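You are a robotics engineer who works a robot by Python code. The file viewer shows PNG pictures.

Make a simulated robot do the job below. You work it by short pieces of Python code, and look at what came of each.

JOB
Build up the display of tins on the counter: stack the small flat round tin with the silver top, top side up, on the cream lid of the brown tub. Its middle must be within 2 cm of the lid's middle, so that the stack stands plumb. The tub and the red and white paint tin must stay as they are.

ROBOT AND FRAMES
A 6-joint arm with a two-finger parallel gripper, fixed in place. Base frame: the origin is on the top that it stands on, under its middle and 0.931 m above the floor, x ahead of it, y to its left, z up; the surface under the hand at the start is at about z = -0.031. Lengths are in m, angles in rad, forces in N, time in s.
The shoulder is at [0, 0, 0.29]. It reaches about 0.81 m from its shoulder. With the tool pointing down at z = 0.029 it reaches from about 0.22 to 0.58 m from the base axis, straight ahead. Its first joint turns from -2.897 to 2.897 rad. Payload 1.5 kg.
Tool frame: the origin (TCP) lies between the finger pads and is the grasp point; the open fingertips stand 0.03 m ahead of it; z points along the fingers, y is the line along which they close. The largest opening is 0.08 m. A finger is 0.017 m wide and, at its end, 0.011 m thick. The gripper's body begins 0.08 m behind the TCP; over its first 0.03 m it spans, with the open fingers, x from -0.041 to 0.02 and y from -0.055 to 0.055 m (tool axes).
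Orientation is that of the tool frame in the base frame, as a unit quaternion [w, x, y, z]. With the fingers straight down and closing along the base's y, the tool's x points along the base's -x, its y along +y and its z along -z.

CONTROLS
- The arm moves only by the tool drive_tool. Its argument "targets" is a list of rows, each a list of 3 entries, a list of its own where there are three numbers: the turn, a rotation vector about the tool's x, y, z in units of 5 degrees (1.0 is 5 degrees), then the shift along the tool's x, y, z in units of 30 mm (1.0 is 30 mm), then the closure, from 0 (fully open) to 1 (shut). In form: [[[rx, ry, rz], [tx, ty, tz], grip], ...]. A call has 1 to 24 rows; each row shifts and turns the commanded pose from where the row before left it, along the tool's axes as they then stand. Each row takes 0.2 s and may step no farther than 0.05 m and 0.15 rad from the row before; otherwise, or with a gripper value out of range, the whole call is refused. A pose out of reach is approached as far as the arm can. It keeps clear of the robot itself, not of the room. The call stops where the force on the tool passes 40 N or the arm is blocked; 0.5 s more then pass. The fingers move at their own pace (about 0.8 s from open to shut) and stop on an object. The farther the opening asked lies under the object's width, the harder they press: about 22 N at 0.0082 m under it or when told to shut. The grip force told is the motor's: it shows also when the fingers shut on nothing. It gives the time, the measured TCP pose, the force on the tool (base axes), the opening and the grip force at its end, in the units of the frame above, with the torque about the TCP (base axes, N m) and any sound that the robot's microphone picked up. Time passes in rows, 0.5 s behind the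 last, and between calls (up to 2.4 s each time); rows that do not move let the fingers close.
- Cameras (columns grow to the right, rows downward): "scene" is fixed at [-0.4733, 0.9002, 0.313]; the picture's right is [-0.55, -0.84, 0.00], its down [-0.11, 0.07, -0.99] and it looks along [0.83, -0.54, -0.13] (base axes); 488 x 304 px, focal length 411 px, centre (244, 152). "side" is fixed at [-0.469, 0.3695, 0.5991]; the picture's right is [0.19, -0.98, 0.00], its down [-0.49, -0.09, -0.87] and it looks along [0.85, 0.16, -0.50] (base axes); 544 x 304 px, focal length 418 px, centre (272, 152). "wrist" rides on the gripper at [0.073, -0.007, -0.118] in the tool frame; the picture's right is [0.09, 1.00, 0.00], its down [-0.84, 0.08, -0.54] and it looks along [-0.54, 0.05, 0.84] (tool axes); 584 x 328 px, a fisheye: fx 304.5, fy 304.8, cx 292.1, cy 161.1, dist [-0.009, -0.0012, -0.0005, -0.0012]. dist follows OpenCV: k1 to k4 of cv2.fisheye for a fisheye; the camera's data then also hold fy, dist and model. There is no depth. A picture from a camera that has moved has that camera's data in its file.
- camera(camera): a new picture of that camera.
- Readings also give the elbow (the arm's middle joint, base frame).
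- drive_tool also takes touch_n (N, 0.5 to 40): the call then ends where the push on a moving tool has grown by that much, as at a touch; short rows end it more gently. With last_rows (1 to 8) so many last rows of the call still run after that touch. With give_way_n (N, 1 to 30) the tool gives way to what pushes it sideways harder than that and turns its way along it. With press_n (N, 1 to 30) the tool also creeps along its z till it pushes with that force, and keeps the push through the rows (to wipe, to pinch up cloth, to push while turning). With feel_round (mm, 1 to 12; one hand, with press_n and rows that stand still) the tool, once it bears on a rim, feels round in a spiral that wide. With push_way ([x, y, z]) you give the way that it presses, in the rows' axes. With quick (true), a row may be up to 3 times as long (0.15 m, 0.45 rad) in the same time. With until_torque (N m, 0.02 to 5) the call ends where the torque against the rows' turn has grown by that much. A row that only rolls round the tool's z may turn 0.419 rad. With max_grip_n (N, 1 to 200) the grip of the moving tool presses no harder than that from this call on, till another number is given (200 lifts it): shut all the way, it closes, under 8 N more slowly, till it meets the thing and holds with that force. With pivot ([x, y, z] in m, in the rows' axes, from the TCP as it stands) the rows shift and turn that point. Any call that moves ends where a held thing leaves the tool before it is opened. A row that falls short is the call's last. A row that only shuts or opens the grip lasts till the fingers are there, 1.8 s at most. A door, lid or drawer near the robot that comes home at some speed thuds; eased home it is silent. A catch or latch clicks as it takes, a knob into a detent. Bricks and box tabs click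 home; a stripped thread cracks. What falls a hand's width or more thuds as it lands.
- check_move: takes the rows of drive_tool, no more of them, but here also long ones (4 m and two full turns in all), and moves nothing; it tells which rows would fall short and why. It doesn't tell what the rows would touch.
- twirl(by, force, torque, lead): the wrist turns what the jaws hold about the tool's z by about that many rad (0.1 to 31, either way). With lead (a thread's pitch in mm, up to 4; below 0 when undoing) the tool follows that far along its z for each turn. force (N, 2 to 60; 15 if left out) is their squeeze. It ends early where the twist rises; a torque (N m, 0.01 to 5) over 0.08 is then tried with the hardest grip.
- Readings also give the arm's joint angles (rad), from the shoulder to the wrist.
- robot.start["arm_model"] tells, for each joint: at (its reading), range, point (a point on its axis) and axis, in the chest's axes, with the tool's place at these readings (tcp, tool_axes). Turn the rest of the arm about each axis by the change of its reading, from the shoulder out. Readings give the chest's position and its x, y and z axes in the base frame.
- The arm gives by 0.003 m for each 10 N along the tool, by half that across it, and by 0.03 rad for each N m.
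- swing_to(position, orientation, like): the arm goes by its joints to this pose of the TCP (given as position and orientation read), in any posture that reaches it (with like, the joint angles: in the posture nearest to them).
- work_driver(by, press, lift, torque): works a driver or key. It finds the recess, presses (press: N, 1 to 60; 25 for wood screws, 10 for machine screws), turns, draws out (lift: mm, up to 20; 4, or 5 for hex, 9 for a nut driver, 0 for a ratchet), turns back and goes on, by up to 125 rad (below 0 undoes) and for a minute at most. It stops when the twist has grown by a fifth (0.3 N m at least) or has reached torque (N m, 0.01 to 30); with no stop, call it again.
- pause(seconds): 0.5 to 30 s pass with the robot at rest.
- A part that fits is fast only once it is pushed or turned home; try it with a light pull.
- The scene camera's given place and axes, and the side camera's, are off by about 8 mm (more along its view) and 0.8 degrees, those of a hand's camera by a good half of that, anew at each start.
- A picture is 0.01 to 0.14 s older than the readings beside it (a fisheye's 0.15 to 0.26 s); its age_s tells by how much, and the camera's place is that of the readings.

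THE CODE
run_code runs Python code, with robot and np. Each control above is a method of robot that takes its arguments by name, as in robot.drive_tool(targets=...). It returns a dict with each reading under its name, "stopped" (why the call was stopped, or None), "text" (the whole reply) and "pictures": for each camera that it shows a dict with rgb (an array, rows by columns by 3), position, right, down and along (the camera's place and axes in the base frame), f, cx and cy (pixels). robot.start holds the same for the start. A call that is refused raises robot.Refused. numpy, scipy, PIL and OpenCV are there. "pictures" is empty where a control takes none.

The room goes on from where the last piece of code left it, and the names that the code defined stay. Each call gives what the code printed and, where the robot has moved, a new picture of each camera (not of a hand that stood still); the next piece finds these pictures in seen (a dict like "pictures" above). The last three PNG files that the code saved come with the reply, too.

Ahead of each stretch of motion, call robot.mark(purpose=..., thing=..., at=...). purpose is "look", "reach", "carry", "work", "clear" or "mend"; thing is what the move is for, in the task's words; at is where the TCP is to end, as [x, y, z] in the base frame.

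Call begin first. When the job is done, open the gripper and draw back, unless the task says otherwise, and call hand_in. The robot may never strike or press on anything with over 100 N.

Request:
begin()

```text
The code runs in /workdir/runs/start0.
t: 0.0
position: [0.0471, 0.2865, 0.3115]
orientation: [0.001, 0.001, 1.0, 0.001]
contact_force: [-0.1, 0.3, 0.0]
ft_torque: [0.02, 0.0, -0.01]
opening: 0.08
finger_force: 0.0
joint angles: [-1.412, -0.054, 0.0, 1.925, -0.438, 1.508, 0.972]
elbow: [0.0026, 0.0136, 0.595]
chest position: [-0.0008, 0.0, 0.2908]
chest axes: [[1.0, -0.0002, 0.0], [0.0002, 1.0, 0.0], [0.0, 0.0, 1.0]]
at 0 s; pictures: scene, wrist, side
```

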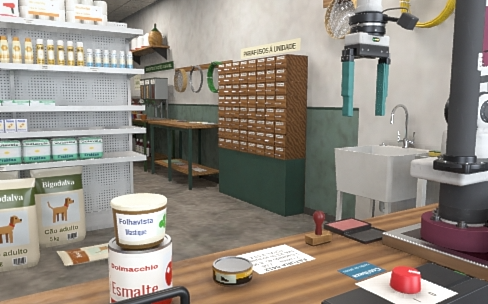

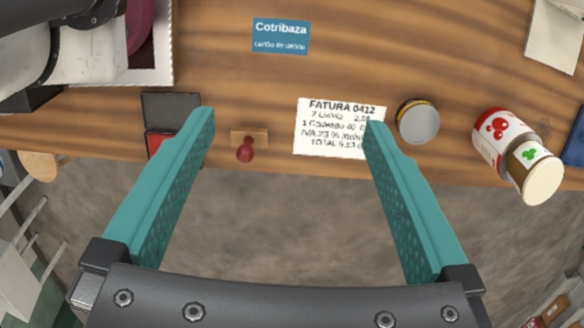

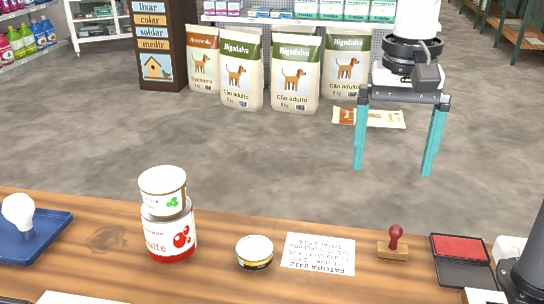

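```python
from PIL import Image
import cv2
S=robot.start
print(S.keys())
for k,p in S['pictures'].items():
    print(k,{a:(b if a!='rgb' else b.shape) for a,b in p.items()})
print(S['arm_model'])
def crop(p,box,s,name):
    im=Image.fromarray(p['rgb']).crop(box); im=im.resize((im.width*s,im.height*s),Image.BICUBIC); im.save(name)
P=S['pictures']
crop(P['scene'],(90,180,280,304),6,'a.png')
crop(P['side'],(120,150,300,290),6,'b.png')
crop(P['wrist'],(380,80,584,220),6,'c.png')
```

```text
dict_keys(['stopped', 'text', 't', 'position', 'orientation', 'contact_force', 'ft_torque', 'opening', 'finger_force', 'joint angles', 'elbow', 'chest position', 'chest axes', 'pictures', 'arm_model'])
scene {'position': array([-0.4733,  0.9002,  0.313 ]), 'right': array([-0.5453, -0.8382,  0.    ]), 'down': array([-0.1119,  0.0728, -0.9911]), 'along': array([ 0.8307, -0.5404, -0.1335]), 'f': 411.0, 'cx': 244.0, 'cy': 152.0, 'age_s': 0.117, 'rgb': (304, 488, 3)}
wrist {'position': array([-0.0272,  0.279 ,  0.4294]), 'right': array([-0.0945,  0.9956,  0.0021]), 'down': array([0.8372, 0.0783, 0.5412]), 'along': array([ 0.5386,  0.0529, -0.8409]), 'f': 304.5, 'cx': 292.1, 'cy': 161.1, 'fy': 304.8, 'dist': array([-0.009 , -0.0012, -0.0005, -0.0012]), 'model': 'fisheye', 'age_s': 0.249, 'rgb': (328, 584, 3)}
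side {'position': array([-0.469 ,  0.3695,  0.5991]), 'right': array([ 0.1875, -0.9823,  0.    ]), 'down': array([-0.4895, -0.0935, -0.867 ]), 'along': array([ 0.8516,  0.1626, -0.4983]), 'f': 417.6, 'cx': 272.0, 'cy': 152.0, 'age_s': 0.117, 'rgb': (304, 544, 3)}
{'at': [-1.41127, -0.05445, 0.0, 1.9251, -0.4386, 1.50866, 0.97162], 'range': [[-2.86234, 2.86234], [-1.46608, 2.05949], [0.0, 0.0], [0.03491, 2.56563], [-2.86234, 2.86234], [-2.86234, 2.86234], [-3.00197, 3.00197]], 'point': [[0.0, 0.0, -0.1], [0.0, 0.0, 0.0], [-0.0008, -0.0048, 0.0899], [0.0022, 0.0135, 0.3012], [0.0172, 0.1067, 0.3034], [0.0461, 0.2863, 0.2472], [0.046, 0.2864, 0.1772]], 'axis': [[0.0, 0.0, -1.0], [-0.9873, 0.1589, 0.0], [0.0, 0.0, 0.0], [-0.9873, 0.1589, 0.0], [0.1518, 0.9432, -0.2954], [-0.7154, 0.4891, -0.4991], [-0.0006, 0.0014, -1.0]], 'slides': [False, False, False, False, False, False, False], 'tcp': [0.0459, 0.2866, 0.0222], 'tool_axes': [[-1.0, 0.0, 0.0006], [0.0, 1.0, 0.0014], [-0.0006, 0.0014, -1.0]]}
at 0 s; pictures: a.png, b.png, c.png
```

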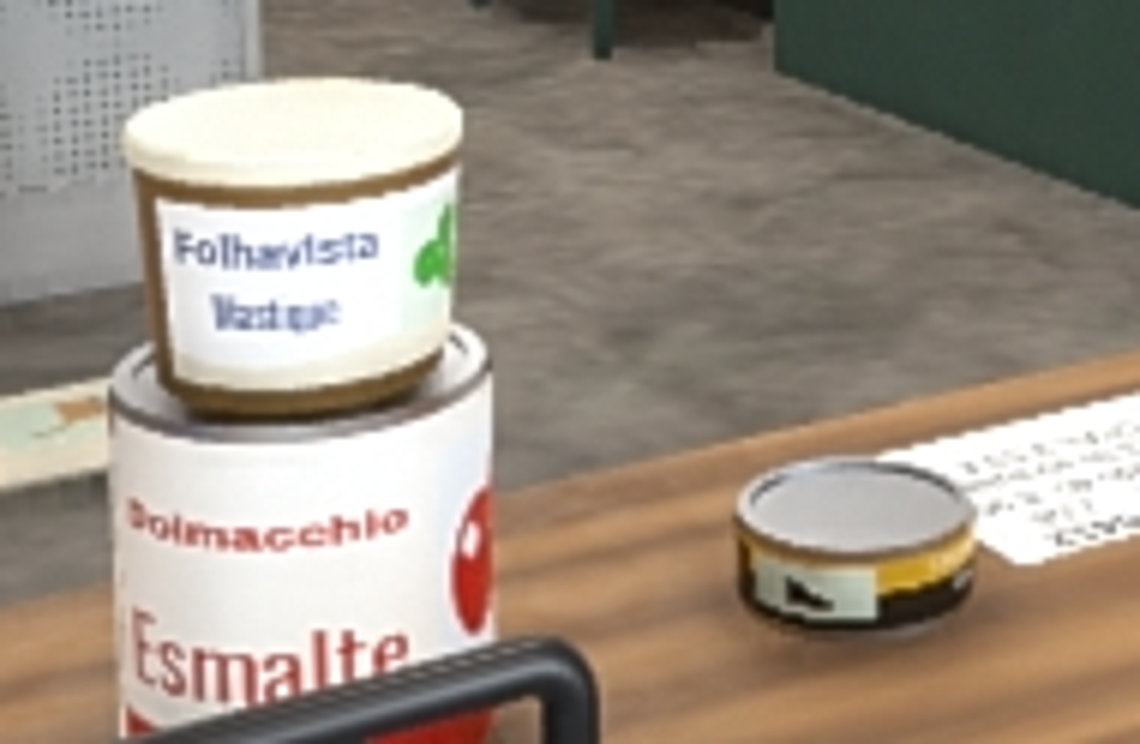

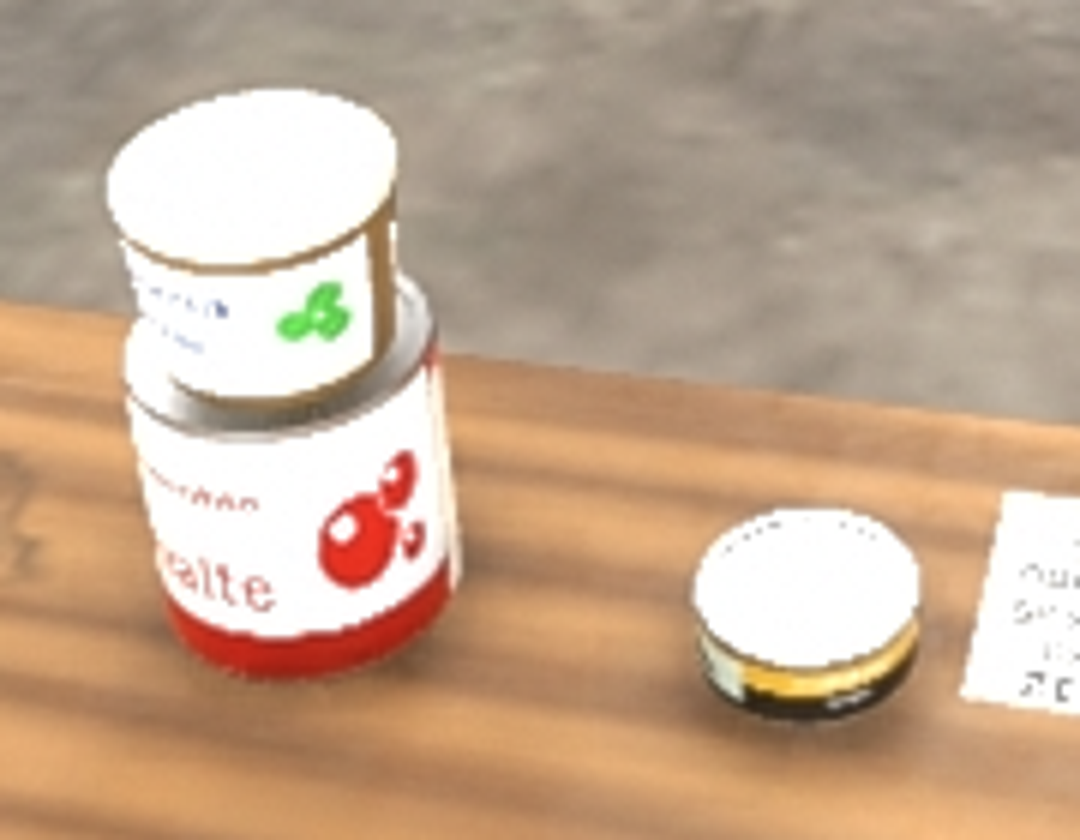

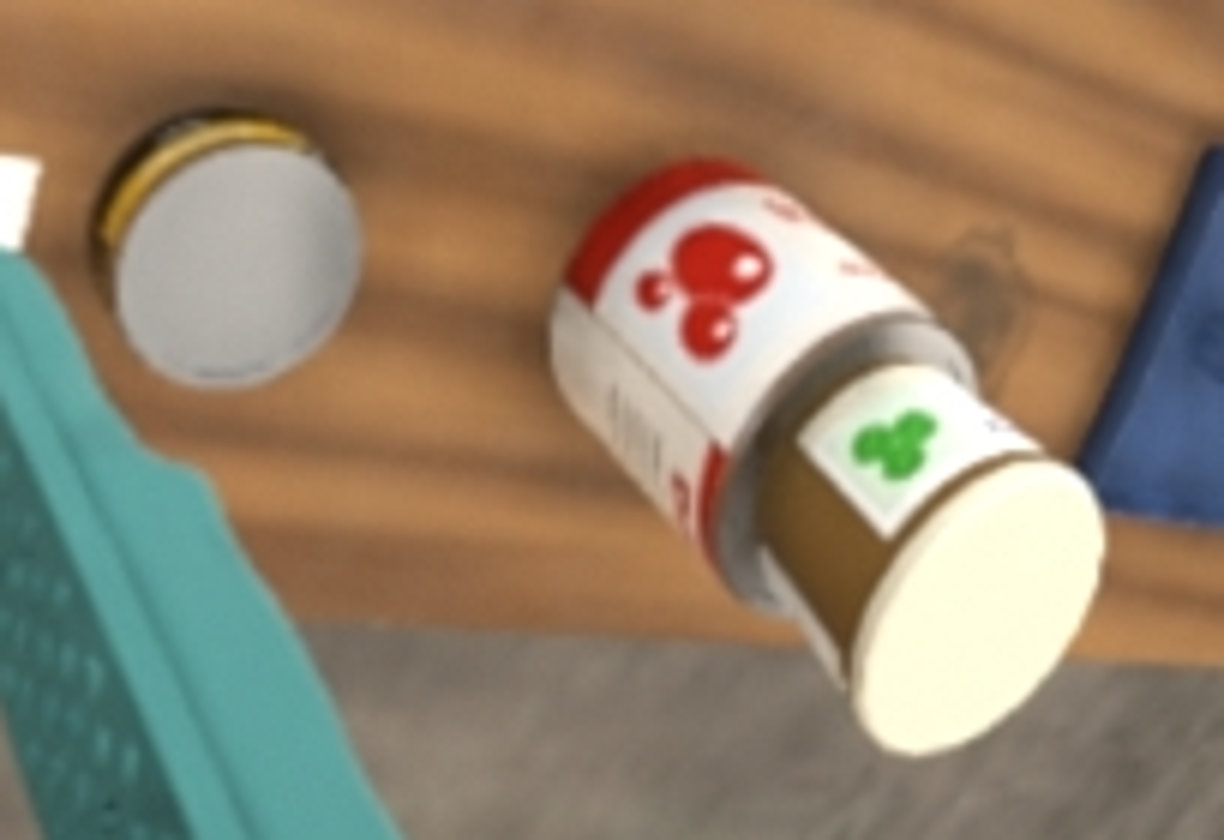

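```python
from scipy.optimize import least_squares
from scipy.spatial.transform import Rotation as Rot
def ray(p,u,v):
    x=(u-p['cx'])/p['f']; y=(v-p['cy'])/p.get('fy',p['f'])
    if p.get('model')=='fisheye':
        td=np.hypot(x,y); k=p['dist']; t=td
        for _ in range(20): t=td/(1+k[0]*t**2+k[1]*t**4+k[2]*t**6+k[3]*t**8)
        d=np.array([np.sin(t)*x/td,np.sin(t)*y/td,np.cos(t)])
    else: d=np.array([x,y,1.])
    d=d[0]*p['right']+d[1]*p['down']+d[2]*p['along']
    return np.array(p['position']),d/np.linalg.norm(d)
def proj(p,X):
    X=np.atleast_2d(X)-p['position']
    x,y,z=X@p['right'],X@p['down'],X@p['along']
    if p.get('model')=='fisheye':
        r=np.hypot(x,y); t=np.arctan2(r,z); k=p['dist']
        td=t*(1+k[0]*t**2+k[1]*t**4+k[2]*t**6+k[3]*t**8)
        return np.c_[p['cx']+p['f']*td*x/r,p['cy']+p['fy']*td*y/r]
    return np.c_[p['cx']+p['f']*x/z,p['cy']+p['f']*y/z]
def tri(rs):
    A=np.zeros((3,3));b=np.zeros(3)
    for o,d in rs:
        M=np.eye(3)-np.outer(d,d);A+=M;b+=M@o
    X=np.linalg.solve(A,b)
    return X,[np.linalg.norm(np.cross(X-o,d)) for o,d in rs]
def onz(p,u,v,z):
    o,d=ray(p,u,v); return o+d*(z-o[2])/d[2]
np.set_printoptions(precision=4,suppress=True)
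tin={'scene':(232.8,264.2),'side':(254.5,247.7),'wrist':(420,124.2)}
lid={'scene':(138.8,200.8),'side':(162,178.7),'wrist':(544.2,181.2)}
for n,o in (('tin',tin),('lid',lid)):
    X,e=tri([ray(P[k],*o[k]) for k in o]); print(n,X,e)
    for k in o: print(k,onz(P[k],*o[k],X[2]), np.dot(X-P[k]['position'],P[k]['along']))
    for a,b in (('scene','side'),('scene','wrist'),('side','wrist')):
        print(a,b,tri([ray(P[k],*o[k]) for k in (a,b)]))
tcp=np.array(S['position'])
for k in P:
    print(k,proj(P[k],[tcp+[0,0.045,-0.03],tcp+[0,-0.045,-0.03]]))
crop(P['scene'],(320,20,420,130),8,'a.png')
crop(P['side'],(340,60,470,190),8,'b.png')
```

```text
tin [0.1564 0.5178 0.0005] [np.float64(0.0019620597713537096), np.float64(0.00802354132015218), np.float64(0.006693392454942192)]
scene [0.157  0.5153 0.0005] 0.7714366115221116
side [0.1593 0.5261 0.0005] 0.8549762757544345
wrist [0.1554 0.5102 0.0005] 0.472170053240196
scene side (array([0.1482, 0.5227, 0.0076]), [np.float64(0.0027194080760037506), np.float64(0.002719408076003776)])
scene wrist (array([ 0.1579,  0.513 , -0.0016]), [np.float64(0.0018956961505924043), np.float64(0.0018956961505924327)])
side wrist (array([ 0.1634,  0.5226, -0.0093]), [np.float64(0.006689926436301311), np.float64(0.006689926436301296)])
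lid [0.1522 0.6969 0.1498] [np.float64(0.003875466714929803), np.float64(0.00783525098247946), np.float64(0.005074333999115469)]
scene [0.1486 0.6941 0.1498] 0.6512263922841663
side [0.1566 0.7066 0.1498] 0.806127670029676
wrist [0.1524 0.689  0.1498] 0.35385883164932835
scene side (array([0.1429, 0.6982, 0.1551]), [np.float64(0.004137326081267149), np.float64(0.004137326081267219)])
scene wrist (array([0.1538, 0.6921, 0.148 ]), [np.float64(0.0003856153279772959), np.float64(0.0003856153279772626)])
side wrist (array([0.1618, 0.7085, 0.1412]), [np.float64(0.0043259109097497726), np.float64(0.004325910909749641)])
scene [[350.5921 114.1977]
 [383.1751 113.1197]]
wrist [[371.8421 136.7139]
 [210.8509 123.2717]]
side [[366.6574 170.5517]
 [433.0469 177.113 ]]
at 0 s; pictures: a.png, b.png
```

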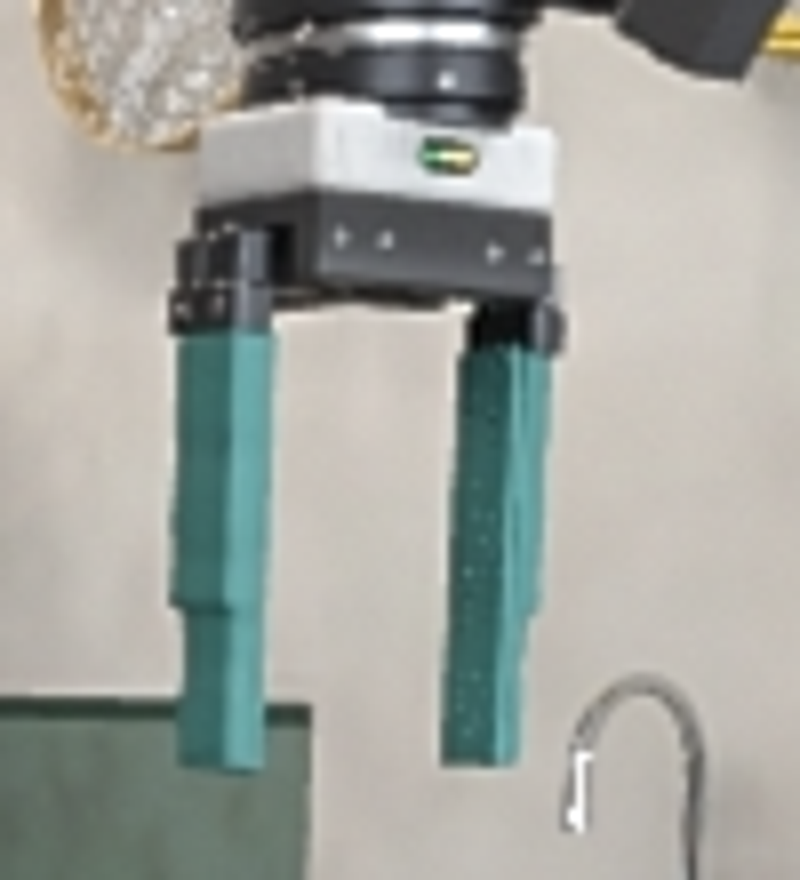

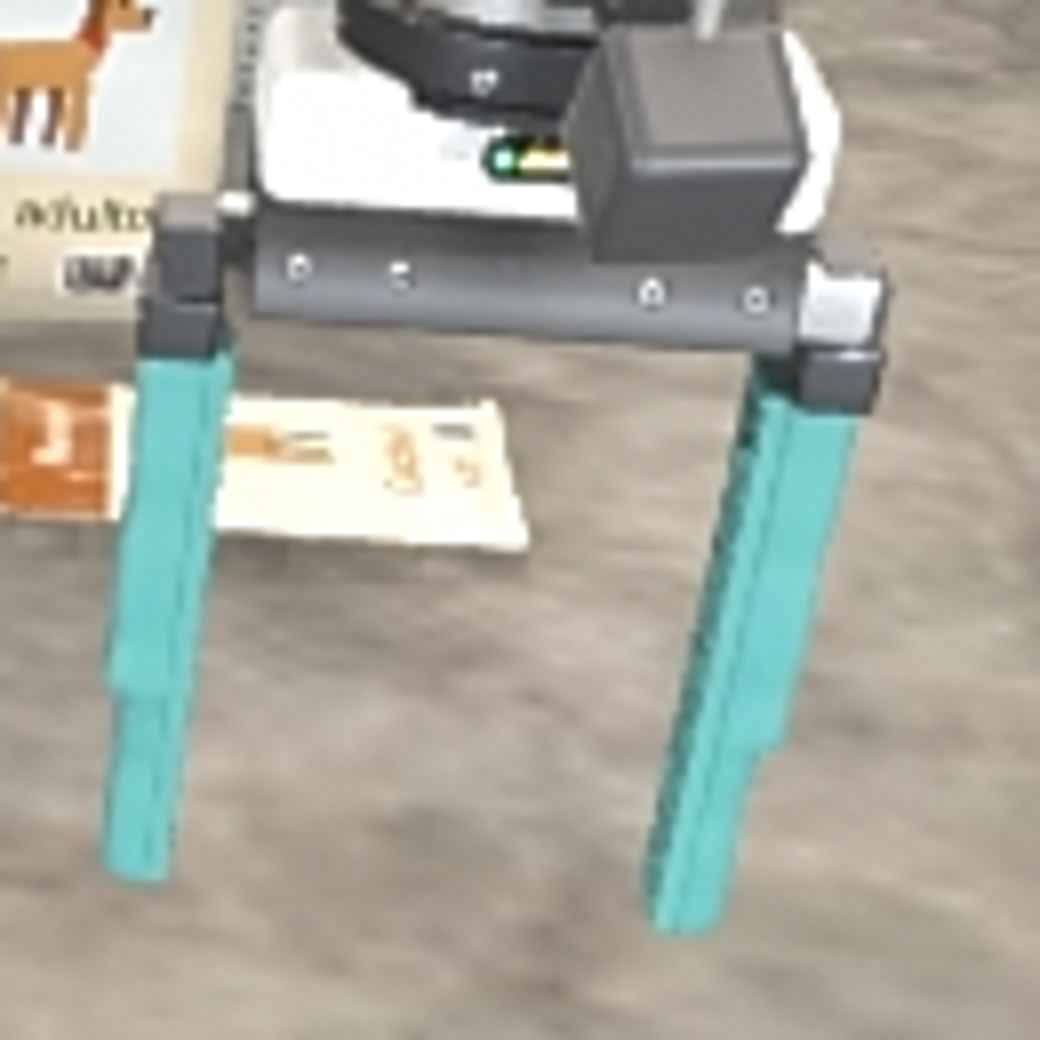

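```python
AM=S['arm_model']; chest=np.array(S['chest position'])
q0=np.array(AM['at']); rng=np.array(AM['range'])
def fk(q):
    R=np.eye(3);t=np.zeros(3);pts=[]
    for i in range(7):
        a=np.array(AM['axis'][i]);p=np.array(AM['point'][i])
        pts.append(R@p+t+chest)
        if np.linalg.norm(a)<0.5: continue
        Ri=Rot.from_rotvec(a/np.linalg.norm(a)*(q[i]-q0[i])).as_matrix()
        t=t+R@(p-Ri@p);R=R@Ri
    return R@np.array(AM['tcp'])+t+chest, R@np.array(AM['tool_axes']).T, np.array(pts)
idx=[0,1,3,4,5,6]
def ik(p,R,qi):
    def f(x):
        q=np.zeros(7);q[idx]=x
        pp,RR,_=fk(q)
        return np.r_[pp-p,0.2*Rot.from_matrix(RR@R.T).as_rotvec()]
    r=least_squares(f,np.clip(np.array(qi)[idx],rng[idx,0]+1e-4,rng[idx,1]-1e-4),bounds=(rng[idx,0],rng[idx,1]))
    q=np.zeros(7);q[idx]=r.x
    return q,np.linalg.norm(r.fun)
def toolR(az,tilt):
    a,t=np.radians(az),np.radians(tilt)
    h=np.array([np.cos(a),np.sin(a),0]);up=np.array([0,0,1.])
    z=h*np.sin(t)-up*np.cos(t);x=h*np.cos(t)+up*np.sin(t)
    return np.c_[x,np.cross(z,x),z]
def q2R(q): return Rot.from_quat([q[1],q[2],q[3],q[0]]).as_matrix()
tinC=np.array([0.156,0.516,-0.014]); lidC=np.array([0.152,0.695,0.167])
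for tilt in (35,40,45,50):
  for az in (78,90,100,110):
    R=toolR(az,tilt); q,e=ik(lidC-0.02*R[:,2],R,[-1.3,1,0,0.6,0,0.6,2.5]); print('lid',tilt,az,q,round(e,4))
def path(p0,R0,p1,R1,q,n=12):
    rv=Rot.from_matrix(R0.T@R1).as_rotvec(); out=[]
    for i in range(1,n+1):
        s=i/n;q,e=ik(p0+(p1-p0)*s,R0@Rot.from_rotvec(rv*s).as_matrix(),q);out.append(np.r_[q,e])
    return np.array(out)
for az in (100,115,130,145):
    R=toolR(az,45); g=tinC-0.02*R[:,2]
    a=path(tcp,q2R(S['orientation']),g,R,q0); print(az);print(a[2::3])
    R2=toolR(90,45)
    b=path(g,R,lidC-0.02*R2[:,2],R2,a[-1,:7]);print(b[2::3])
```

```text
lid 35 78 [-1.3526  1.1893  0.      0.5128 -0.2501  0.9668  2.8731] 0.0
lid 35 90 [-1.3019  1.2437  0.      0.4021 -0.0929  1.0659  2.5128] 0.0
lid 35 100 [-1.2633  1.3424  0.      0.2067 -0.0276  1.2259  2.2423] 0.0043
lid 35 110 [-1.2307  1.3491  0.      0.2067  0.0661  1.2679  2.0064] 0.0135
lid 40 78 [-1.3524  1.0711  0.      0.7977 -0.161   0.6667  2.9543] 0.0
lid 40 90 [-1.2938  1.0999  0.      0.74    0.1031  0.7482  2.4932] 0.0
lid 40 100 [-1.2488  1.1775  0.      0.5832  0.1976  0.928   2.1825] 0.0
lid 40 110 [-1.2105  1.364   0.      0.2067  0.1605  1.2325  1.9586] 0.0036
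lid 45 78 [-1.3512  1.0094  0.      0.974  -0.0848  0.4315  3.002 ] 0.0004
lid 45 90 [-1.2859  1.0342  0.      0.9246  0.3274  0.5337  2.3808] 0.0
lid 45 100 [-1.2353  1.0958  0.      0.8004  0.443   0.7262  2.0425] 0.0
lid 45 110 [-1.1917  1.2246  0.      0.5387  0.4031  1.003   1.8331] 0.0
lid 50 78 [-1.3491  0.973   0.      1.1074  0.0229  0.2182  3.002 ] 0.0011
lid 50 90 [-1.2783  0.9967  0.      1.0595  0.6792  0.3721  2.1097] 0.0
lid 50 100 [-1.2223  1.0533  0.      0.9445  0.7369  0.597   1.8131] 0.0
lid 50 110 [-1.1746  1.1587  0.      0.73    0.6467  0.8664  1.6576] 0.0
100
[[-1.2355  0.1425  0.      2.0146 -0.0445  1.0384  1.1503  0.    ]
 [-1.1276  0.4025  0.      2.033   0.5037  0.6594  1.0789  0.    ]
 [-1.0757  0.7117  0.      1.9602  1.357   0.52    0.5852  0.    ]
 [-1.075   1.0469  0.      1.7693  2.0013  0.6498  0.2162  0.    ]]
[[-1.141   0.9753  0.      1.6566  1.8861  0.4966  0.5475  0.    ]
 [-1.197   0.9421  0.      1.4917  1.5453  0.3709  1.0676  0.    ]
 [-1.2448  0.9547  0.      1.2625  0.9004  0.3588  1.8154  0.    ]
 [-1.2859  1.0342  0.      0.9246  0.3274  0.5337  2.3808  0.    ]]
115
[[-1.2265  0.1658  0.      1.9831 -0.0549  1.0904  1.0651  0.    ]
 [-1.1056  0.4446  0.      1.9566  0.4189  0.7927  0.9639  0.    ]
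 [-1.0325  0.7612  0.      1.8365  0.9934  0.6838  0.6685  0.    ]
 [-1.0011  1.0994  0.      1.6062  1.4516  0.746   0.4448  0.    ]]
[[-1.0815  1.0198  0.      1.5423  1.4444  0.6282  0.724   0.    ]
 [-1.1562  0.9733  0.      1.4214  1.2952  0.5053  1.1261  0.    ]
 [-1.2245  0.9704  0.      1.2298  0.8937  0.4367  1.7269  0.    ]
 [-1.2859  1.0342  0.      0.9246  0.3274  0.5337  2.3808  0.    ]]
130
[[-1.2213  0.1898  0.      1.9504 -0.0717  1.1418  0.9872  0.    ]
 [-1.0943  0.4904  0.      1.8734  0.3283  0.9221  0.8602  0.    ]
 [-1.0102  0.8231  0.      1.6896  0.7174  0.8703  0.6672  0.    ]
 [-0.9604  1.182   0.      1.3784  0.9902  0.9411  0.5753  0.    ]]
[[-1.0388  1.0842  0.      1.3839  1.0933  0.8047  0.8076  0.    ]
 [-1.1218  1.0155  0.      1.327   1.093   0.6504  1.1386  0.    ]
 [-1.2055  0.99    0.      1.189   0.8676  0.5174  1.658   0.    ]
 [-1.2859  1.0342  0.      0.9246  0.3274  0.5337  2.3808  0.    ]]
145
[[-1.2198  0.2141  0.      1.917  -0.0936  1.1921  0.9153  0.    ]
 [-1.0924  0.5385  0.      1.7857  0.2358  1.0477  0.7621  0.    ]
 [-1.0057  0.8959  0.      1.5235  0.4929  1.0708  0.6141  0.    ]
 [-0.9489  1.3049  0.      1.0729  0.6227  1.2235  0.5922  0.    ]]
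[[-1.0128  1.1725  0.      1.176   0.808   1.0215  0.8228  0.    ]
 [-1.0942  1.0701  0.      1.2065  0.9179  0.8068  1.126   0.    ]
 [-1.1881  1.0136  0.      1.1399  0.83    0.6007  1.6008  0.    ]
 [-1.2859  1.0342  0.      0.9246  0.3274  0.5337  2.3808  0.    ]]
at 0 s; pictures: none, as the robot has not moved
```

```python
def rows_from(poses,p,R,grip):
    rows=[]
    for i,(p1,R1) in enumerate(poses):
        g=grip[i] if hasattr(grip,'__len__') else grip
        rv=Rot.from_matrix(R.T@R1).as_rotvec(); d=R.T@(p1-p)
        rows.append([(rv/np.radians(5)).tolist(),(d/0.03).tolist(),float(g)]);p,R=p1,R1
    return rows
def ease(s): return s*s*(3-2*s)
def line(p0,R0,p1,R1,n):
    rv=Rot.from_matrix(R0.T@R1).as_rotvec()
    return [(p0+(p1-p0)*ease(i/n),R0@Rot.from_rotvec(rv*ease(i/n)).as_matrix()) for i in range(1,n+1)]
def pose(r): return np.array(r['position']),q2R(r['orientation'])
TILT=44
Rg=toolR(120,TILT); pre=tinC-(0.02+0.07)*Rg[:,2]
p,R=pose(S)
rows=rows_from(line(p,R,pre,Rg,16),p,R,0)
print(pre); c=robot.check_move(targets=rows); print(c['text'])
```

```text
[0.1873 0.4619 0.0507]
every row is in reach
at 0 s; pictures: scene, wrist, side
```

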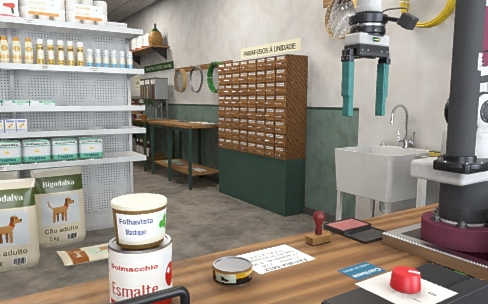

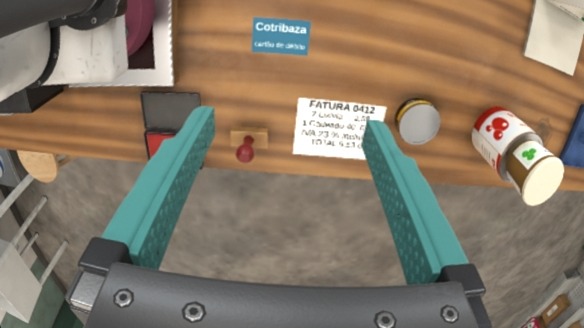

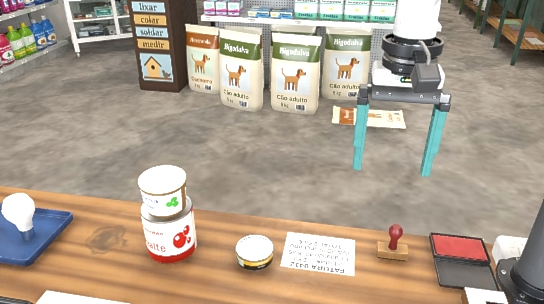

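```python
robot.mark(purpose="reach",thing="small flat round tin with the silver top",at=(tinC-0.02*Rg[:,2]).tolist())
r1=robot.drive_tool(targets=rows); print(r1['text'])
p,R=pose(r1); print(p-pre,Rot.from_matrix(Rg.T@R).as_rotvec())
```

```text
t: 3.6
position: [0.1844, 0.4618, 0.0514]
orientation: [-0.327, 0.464, 0.802, 0.186]
contact_force: [-0.5, 0.2, -0.8]
ft_torque: [0.01, -0.02, -0.04]
opening: 0.08
finger_force: 0.0
joint angles: [-0.892, 0.937, 0.0, 1.705, 1.157, 0.846, 0.525]
elbow: [0.1647, 0.2021, 0.4439]
joints allow a turn about the tool's z of: [2.443, -3.491]
chest position: [-0.0008, 0.0, 0.2908]
chest axes: [[1.0, 0.0, 0.0], [0.0, 1.0, 0.0], [0.0, 0.0, 1.0]]
[-0.0029 -0.0001  0.0007] [0.0039 0.0034 0.0034]
at 4 s; pictures: scene, wrist, side
```

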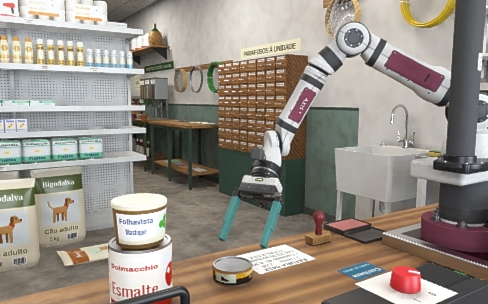

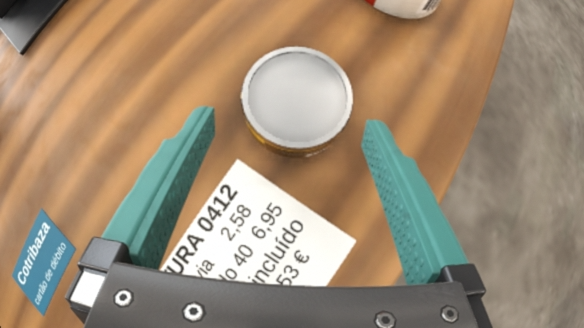

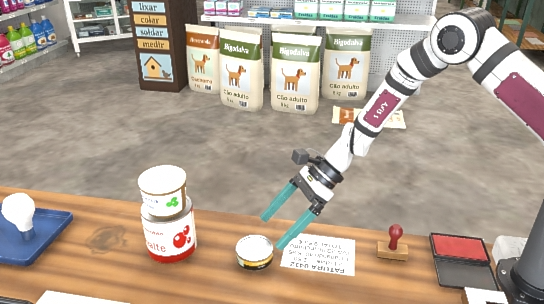

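```python
P1={k:dict(v) for k,v in seen.items()}
c1=robot.camera(camera='wrist'); print(c1['text']); print({k:v for k,v in P1['wrist'].items() if k!='rgb'})
print(r1['position'],r1['orientation'])
crop(P1['wrist'],(170,30,420,190),6,'a.png')
crop(P1['scene'],(200,170,300,295),9,'b.png')
crop(P1['side'],(225,170,335,280),9,'c.png')
```

```text
taken
{'position': array([0.1939, 0.4343, 0.1852]), 'right': array([0.8278, 0.558 , 0.06  ]), 'down': array([ 0.5579, -0.8067, -0.1947]), 'along': array([-0.0602,  0.1946, -0.9791]), 'f': 304.5, 'cx': 292.1, 'cy': 161.1, 'fy': 304.8, 'dist': array([-0.009 , -0.0012, -0.0005, -0.0012]), 'model': 'fisheye', 'age_s': 0.245}
[0.1844, 0.4618, 0.0514] [-0.327, 0.464, 0.802, 0.186]
at 4 s; pictures: a.png, b.png, c.png
```

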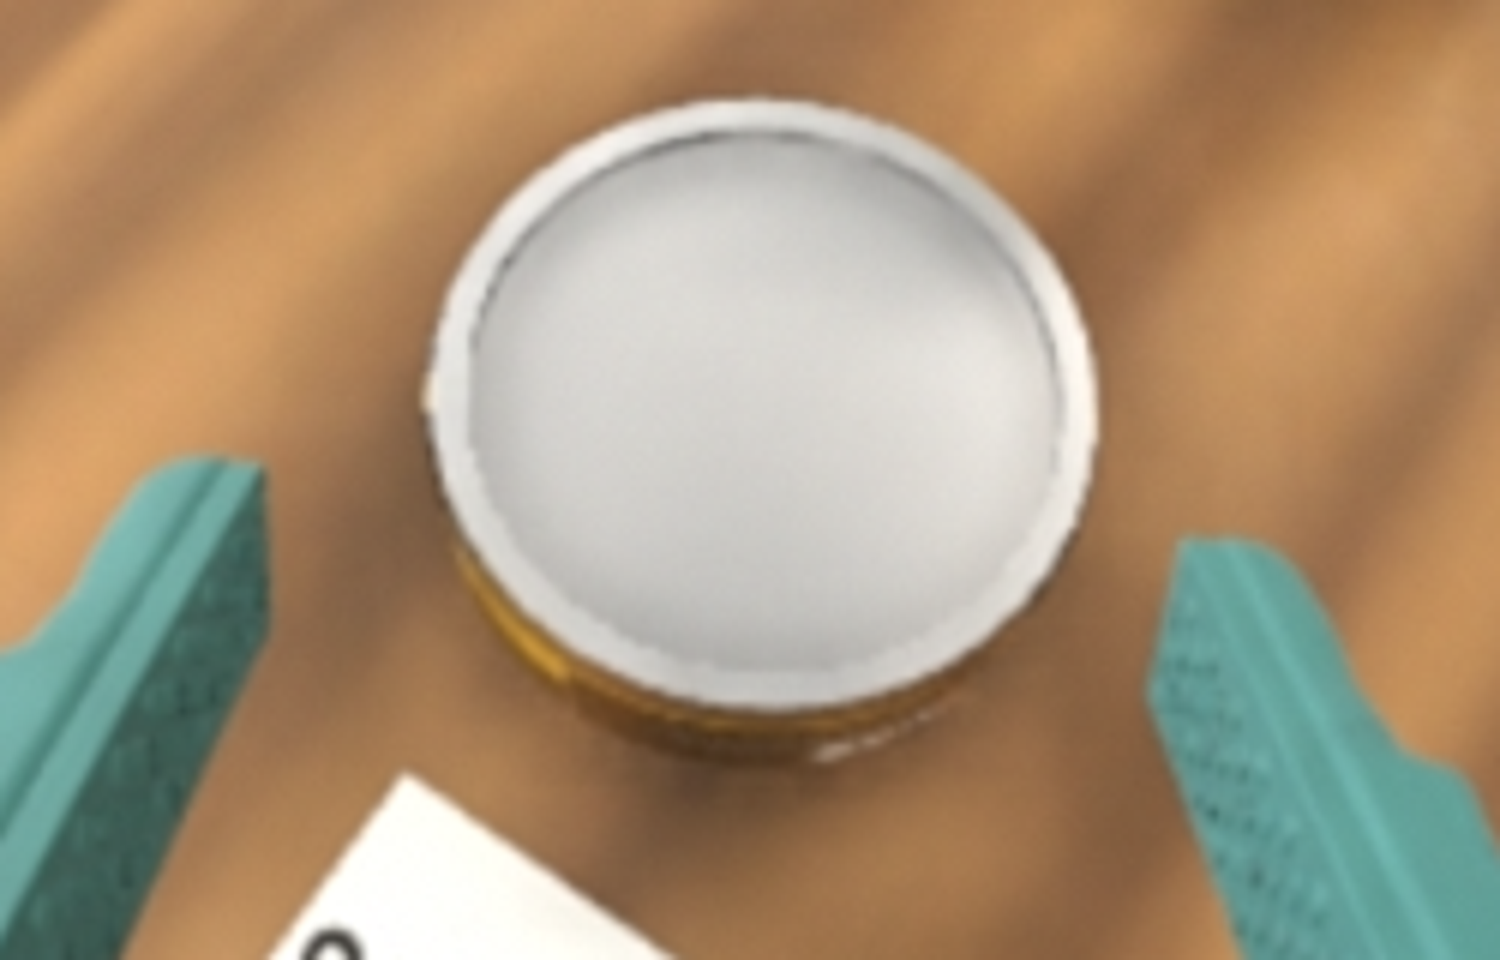

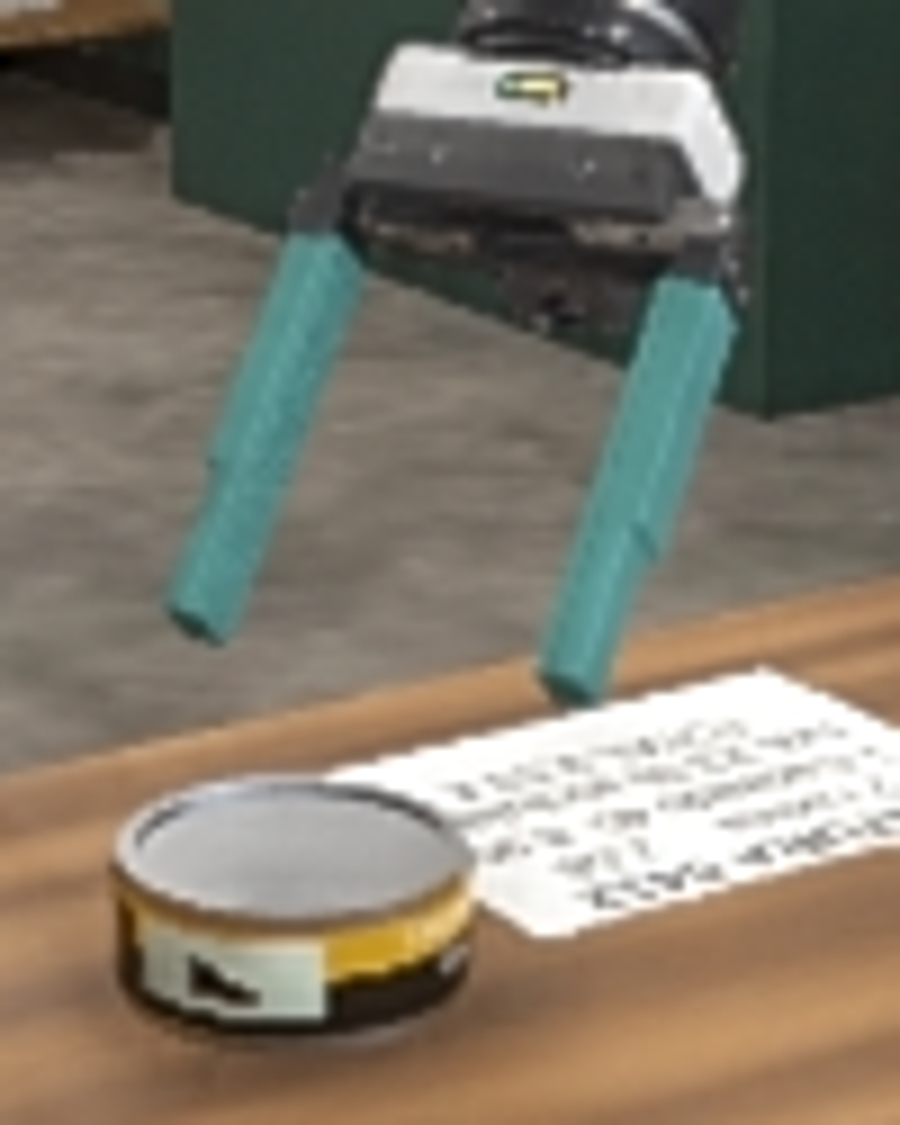

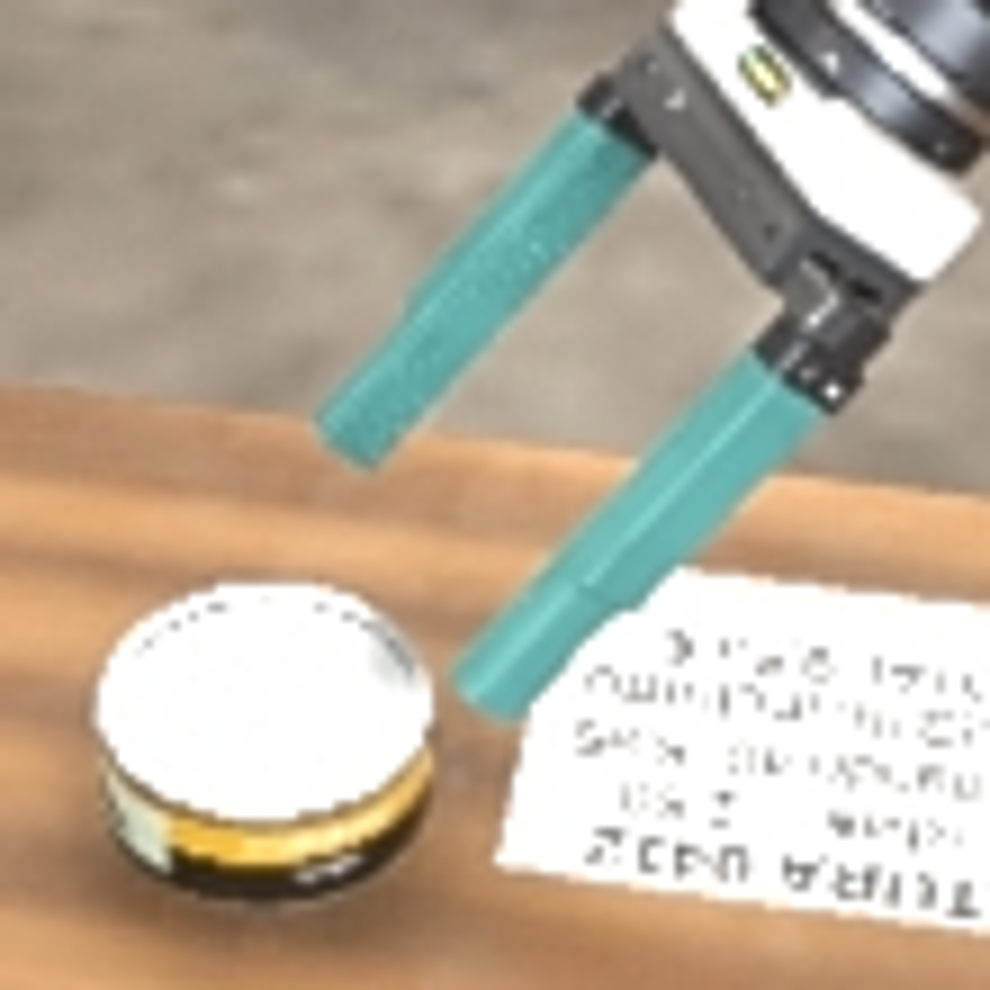

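```python
def sub(p,box,s):
    im=Image.fromarray(p['rgb']).crop(box); return im.resize((im.width*s,im.height*s),Image.BICUBIC)
crop(P['wrist'],(240,10,400,170),6,'a.png')
crop(P['side'],(270,220,370,290),10,'b.png')
crop(P1['wrist'],(0,140,380,328),4,'c.png')
```

```text
at 4 s; pictures: a.png, b.png, c.png
```

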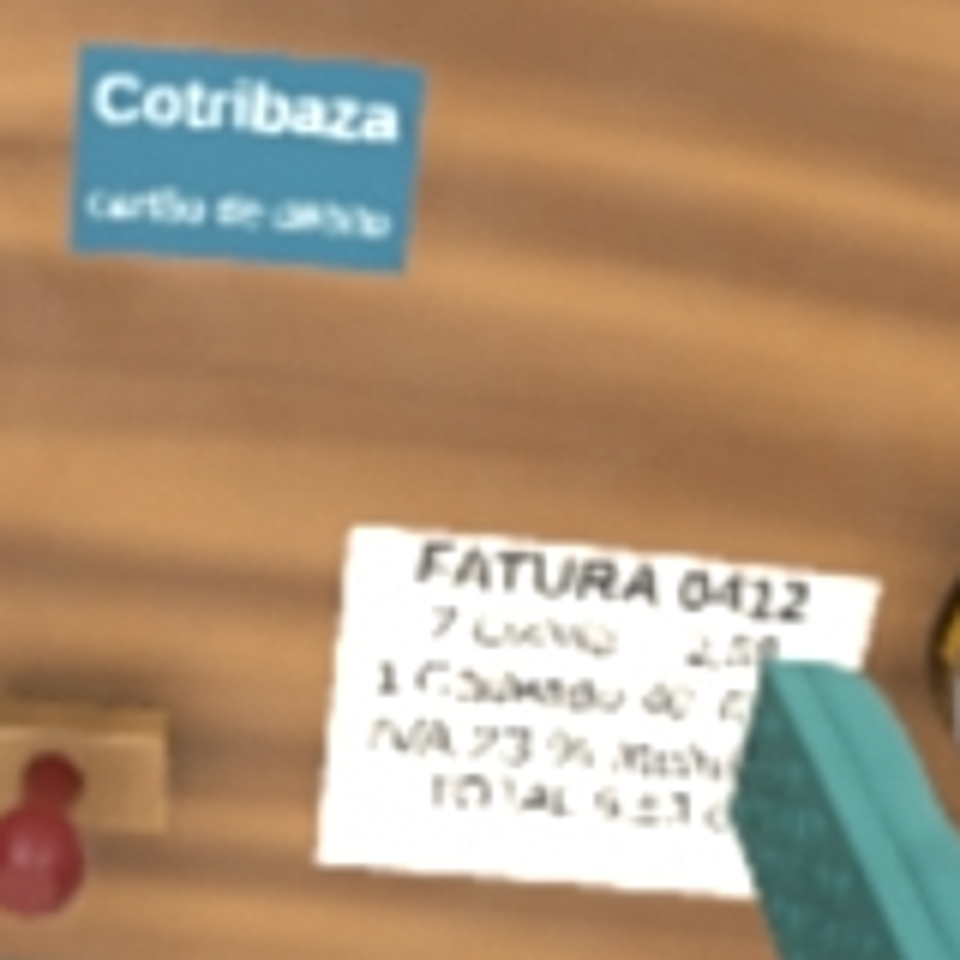

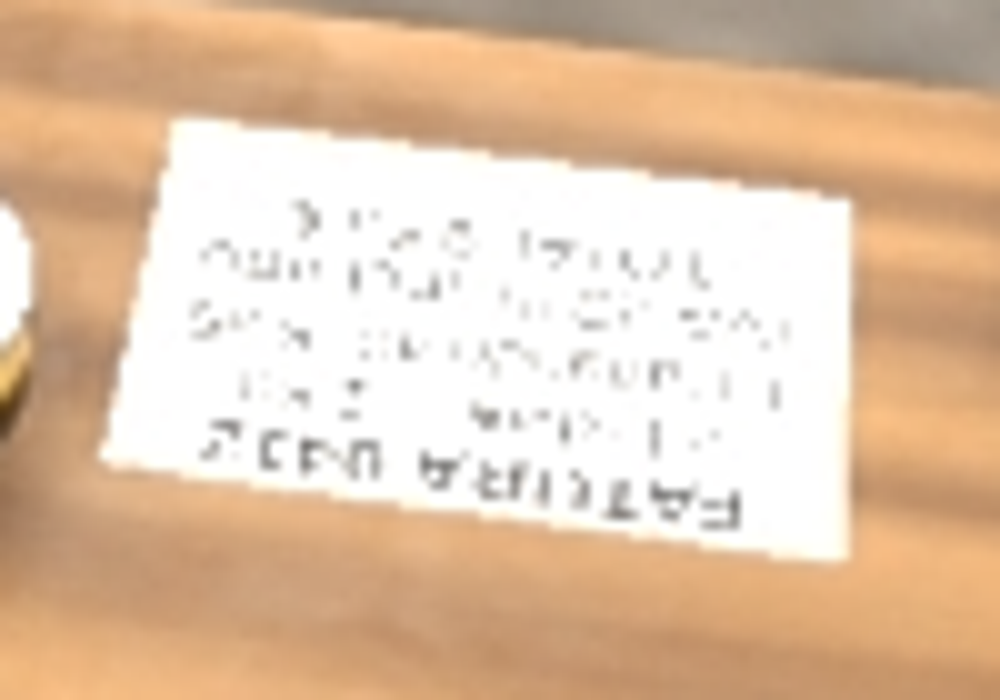

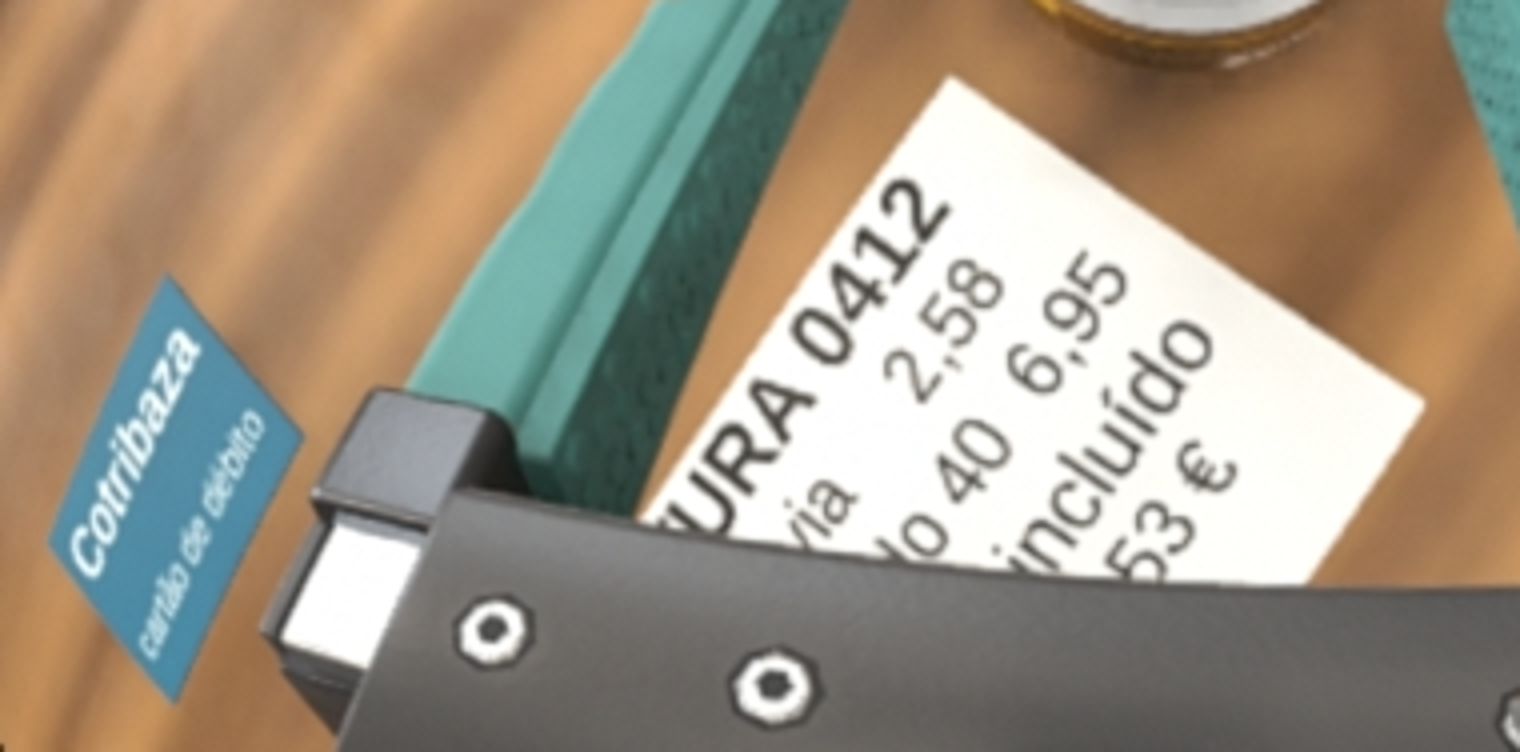

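```python
def U(o,s,pts): return np.array(o)+np.array(pts,float)/s
views={'scene':('scene',P['scene']),'side':('side',P['side']),'w0':('wrist',P['wrist']),'w1':('wrist',P1['wrist'])}
def adj(p,d):
    B=np.c_[p['right'],p['down'],p['along']]; B2=B@Rot.from_rotvec(d[3:]).as_matrix()
    q=dict(p); q['position']=p['position']+B@d[:3]; q['right'],q['down'],q['along']=B2.T; return q
T0=pose(S);T1=pose(r1)
def tp(T,x): return T[0]+T[1]@np.array(x)
known=[('w1',tp(T1,[.0085,-.04,.03]),(214.2,107.2),.7),('w1',tp(T1,[-.0085,-.04,.03]),(215.3,135),1),
('w1',tp(T1,[.0085,.04,.03]),(367,120),.7),('w1',tp(T1,[-.0085,.04,.03]),(361,146.7),1),
('scene',tp(T0,[0,.0455,.03]),(347.75,116),.6),('scene',tp(T0,[0,-.0455,.03]),(380,115.6),.6),
('side',tp(T0,[0,.0455,.03]),(357.1,168.5),.8),('side',tp(T0,[0,-.0455,.03]),(425.4,174.8),.8),
('scene',tp(T1,[0,.0455,.03]),(221.9,239.1),.5),('scene',tp(T1,[0,-.0455,.03]),(263.3,246.4),.5),
('side',tp(T1,[0,.0455,.03]),(263.3,219.1),.6),('side',tp(T1,[0,-.0455,.03]),(278.9,247.4),.6)]
flat={'A':{'w0':U((240,10),6,(882,580)),'w1':U((0,140),4,(951,74)),'side':U((270,220),10,(100,462)),'scene':U((200,170),9,(535,939))},
'B':{'w1':U((0,140),4,(1426,403)),'side':U((270,220),10,(174,118))},
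'C':{'w0':U((240,10),6,(315,863)),'side':U((270,220),10,(853,200)),'scene':U((200,170),9,(765,667))},
'D':{'w0':U((240,10),6,(351,524)),'side':U((270,220),10,(848,562))},
'c1':{'w0':U((240,10),6,(81,42)),'w1':U((0,140),4,(47,545))},
'c2':{'w0':U((240,10),6,(427,66)),'w1':U((0,140),4,(167,271))},
'c3':{'w0':U((240,10),6,(405,275)),'w1':U((0,140),4,(304,437))},
'c4':{'w0':U((240,10),6,(70,251)),'w1':U((0,140),4,(175,706))}}
circ={'tin':[('w1',U((170,30),6,[(760,97),(428,400),(1098,420),(770,710),(520,195),(1000,192),(1020,610),(540,628),(450,300),(1078,310),(640,118),(880,120),(650,692),(900,686)])),
 ('scene',U((200,170),9,[(111,856),(475,855),(290,774),(290,922),(180,790),(410,795)])),
 ('side',U((225,170),9,[(95,712),(433,700),(268,582),(262,820),(150,616),(385,620),(150,788),(380,785)])),
 ('w0',U((380,80),6,[(362,245),(220,390),(116,285),(255,143),(330,338),(150,190),(140,358)]))],
'lid':[('scene',U((90,180),6,[(123,135),(463,115),(300,78),(200,88),(400,85)])),
 ('side',U((120,150),6,[(108,180),(397,155),(270,89),(170,110),(360,106)])),
 ('w0',U((380,80),6,[(1104,535),(1075,635),(1005,720),(920,755),(1070,470)]))]}
ang=np.linspace(0,2*np.pi,361)
def cpts(c): return np.c_[c[0]+c[3]*np.cos(ang),c[1]+c[3]*np.sin(ang),c[2]+0*ang]
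def cres(p,c,pts):
    uv=proj(p,cpts(c)); out=[]
    for x in pts:
        i=np.argmin(((uv[:-1]+uv[1:])/2-x).__pow__(2).sum(1)); t=uv[i+1]-uv[i]; t/=np.linalg.norm(t); d=x-uv[i]
        out.append(t[0]*d[1]-t[1]*d[0])
    return np.array(out)
def unpack(x):
    D={'scene':x[0:6],'side':x[6:12],'wrist':x[12:18]}
    return D,{k:adj(p,D[c]) for k,(c,p) in views.items()},x[18],{'tin':x[19:23],'lid':x[23:27]},dict(zip(flat,x[27:].reshape(-1,2)))
def res(x):
    D,V,zt,C,F=unpack(x); r=[]
    sg=np.array([.005,.005,.009,.01,.01,.01])
    r+=[D['scene']/sg,D['side']/sg,D['wrist']/(sg*.55),[(zt+.0305)/.002]]
    for v,X,uv,s in known: r.append((proj(V[v],X)[0]-uv)/s)
    for k,o in flat.items():
        for v,uv in o.items(): r.append((proj(V[v],np.r_[F[k],zt])[0]-uv)/.6)
    for k,o in circ.items():
        for v,pts in o: r.append(cres(V[v],C[k],pts)/.7)
    return np.concatenate(r)
x0=np.r_[np.zeros(18),-.031,.156,.516,0,.037,.152,.695,.15,.045,np.concatenate([onz(views[list(o)[0]][1],*o[list(o)[0]],-.031)[:2] for o in flat.values()])]
sol=least_squares(res,x0,x_scale=0.005,diff_step=None); D,V,zt,C,F=unpack(sol.x)
sd=np.sqrt(np.diag(np.linalg.inv(sol.jac.T@sol.jac)))
print(sol.cost,len(sol.fun));print(D,zt,C,sd[18:27]);print(np.round(sol.fun,1))
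print('tin top in tool',T1[1].T@(C['tin'][:3]-T1[0]))
print(np.linalg.norm(F['c1']-F['c2']),np.linalg.norm(F['c2']-F['c3']),np.linalg.norm(F['A']-F['B']),np.linalg.norm(F['A']-F['D']))
from PIL import ImageDraw
def overlay(p,box,s,cs,name):
    im=sub(p,box,s);d=ImageDraw.Draw(im)
    for c in cs:
        uv=(proj(p,cpts(c))-box[:2])*s; d.line([tuple(a) for a in uv],fill=(0,0,255))
    im.save(name)
cs=[C['tin'],C['lid'],np.r_[C['tin'][:2],zt,C['tin'][3]]]
overlay(V['scene'],(90,180,280,304),6,cs,'a.png');overlay(V['side'],(120,150,300,290),6,cs,'b.png');overlay(V['w1'],(200,30,400,190),5,[cs[0],cs[2]],'c.png')
```

```text
36.266375877889644 131
{'scene': array([-0.0003, -0.0012, -0.0126,  0.0006,  0.0028, -0.004 ]), 'side': array([ 0.005 , -0.0006,  0.0009, -0.006 ,  0.0109,  0.0009]), 'wrist': array([ 0.0017,  0.0008, -0.0002, -0.    , -0.0051, -0.0001])} -0.03283478456553272 {'tin': array([ 0.1606,  0.5122, -0.0034,  0.0382]), 'lid': array([0.1571, 0.6915, 0.1497, 0.0457])} [0.0007 0.0003 0.0004 0.0007 0.0002 0.0012 0.0009 0.001  0.0006]
[-0.1 -0.2 -1.4  0.1  0.3 -0.4  1.  -0.1  0.1 -0.6  1.1  0.1  0.6  0.3
 -0.  -0.  -0.9 -0.  -1.2  2.3 -0.8  1.3 -0.2 -2.7 -0.7 -2.  -0.  -0.2
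  0.2  0.3 -0.6  1.2 -0.4 -0.8  0.1  1.  -0.4  0.  -0.6  0.9  0.1 -0.
 -0.1 -0.4  0.9 -0.2 -0.2 -0.1 -0.1  0.1  0.4  0.2 -0.3  1.   0.5 -0.5
 -0.1 -0.6  0.1 -0.1 -0.3 -0.4  0.1 -0.5  0.2  1.2 -1.1 -0.   1.1  2.2
 -0.3 -0.9  1.2  1.2 -0.8 -0.   0.8  1.3 -1.5  0.1  1.2  0.4  0.1 -0.2
 -0.3 -1.2  0.5 -0.   0.2 -1.  -0.1 -0.3  0.2  0.5 -0.6 -0.4  1.5  0.9
 -0.3  0.7  0.5  0.4  0.3  0.3  0.4  0.2 -0.3 -0.1  0.3  0.4 -0.4 -0.5
  1.1  0.7  1.4 -0.4 -0.2 -0.4 -0.1  0.3 -1.  -0.9  0.4  0.   0.6 -0.3
 -0.3  0.4  1.  -0.2  0.7]
tin top in tool [0.0016 0.0049 0.078 ]
0.08655170082869214 0.05470332098620842 0.10606390343030092 0.15051662470481555
at 4 s; pictures: a.png, b.png, c.png
```

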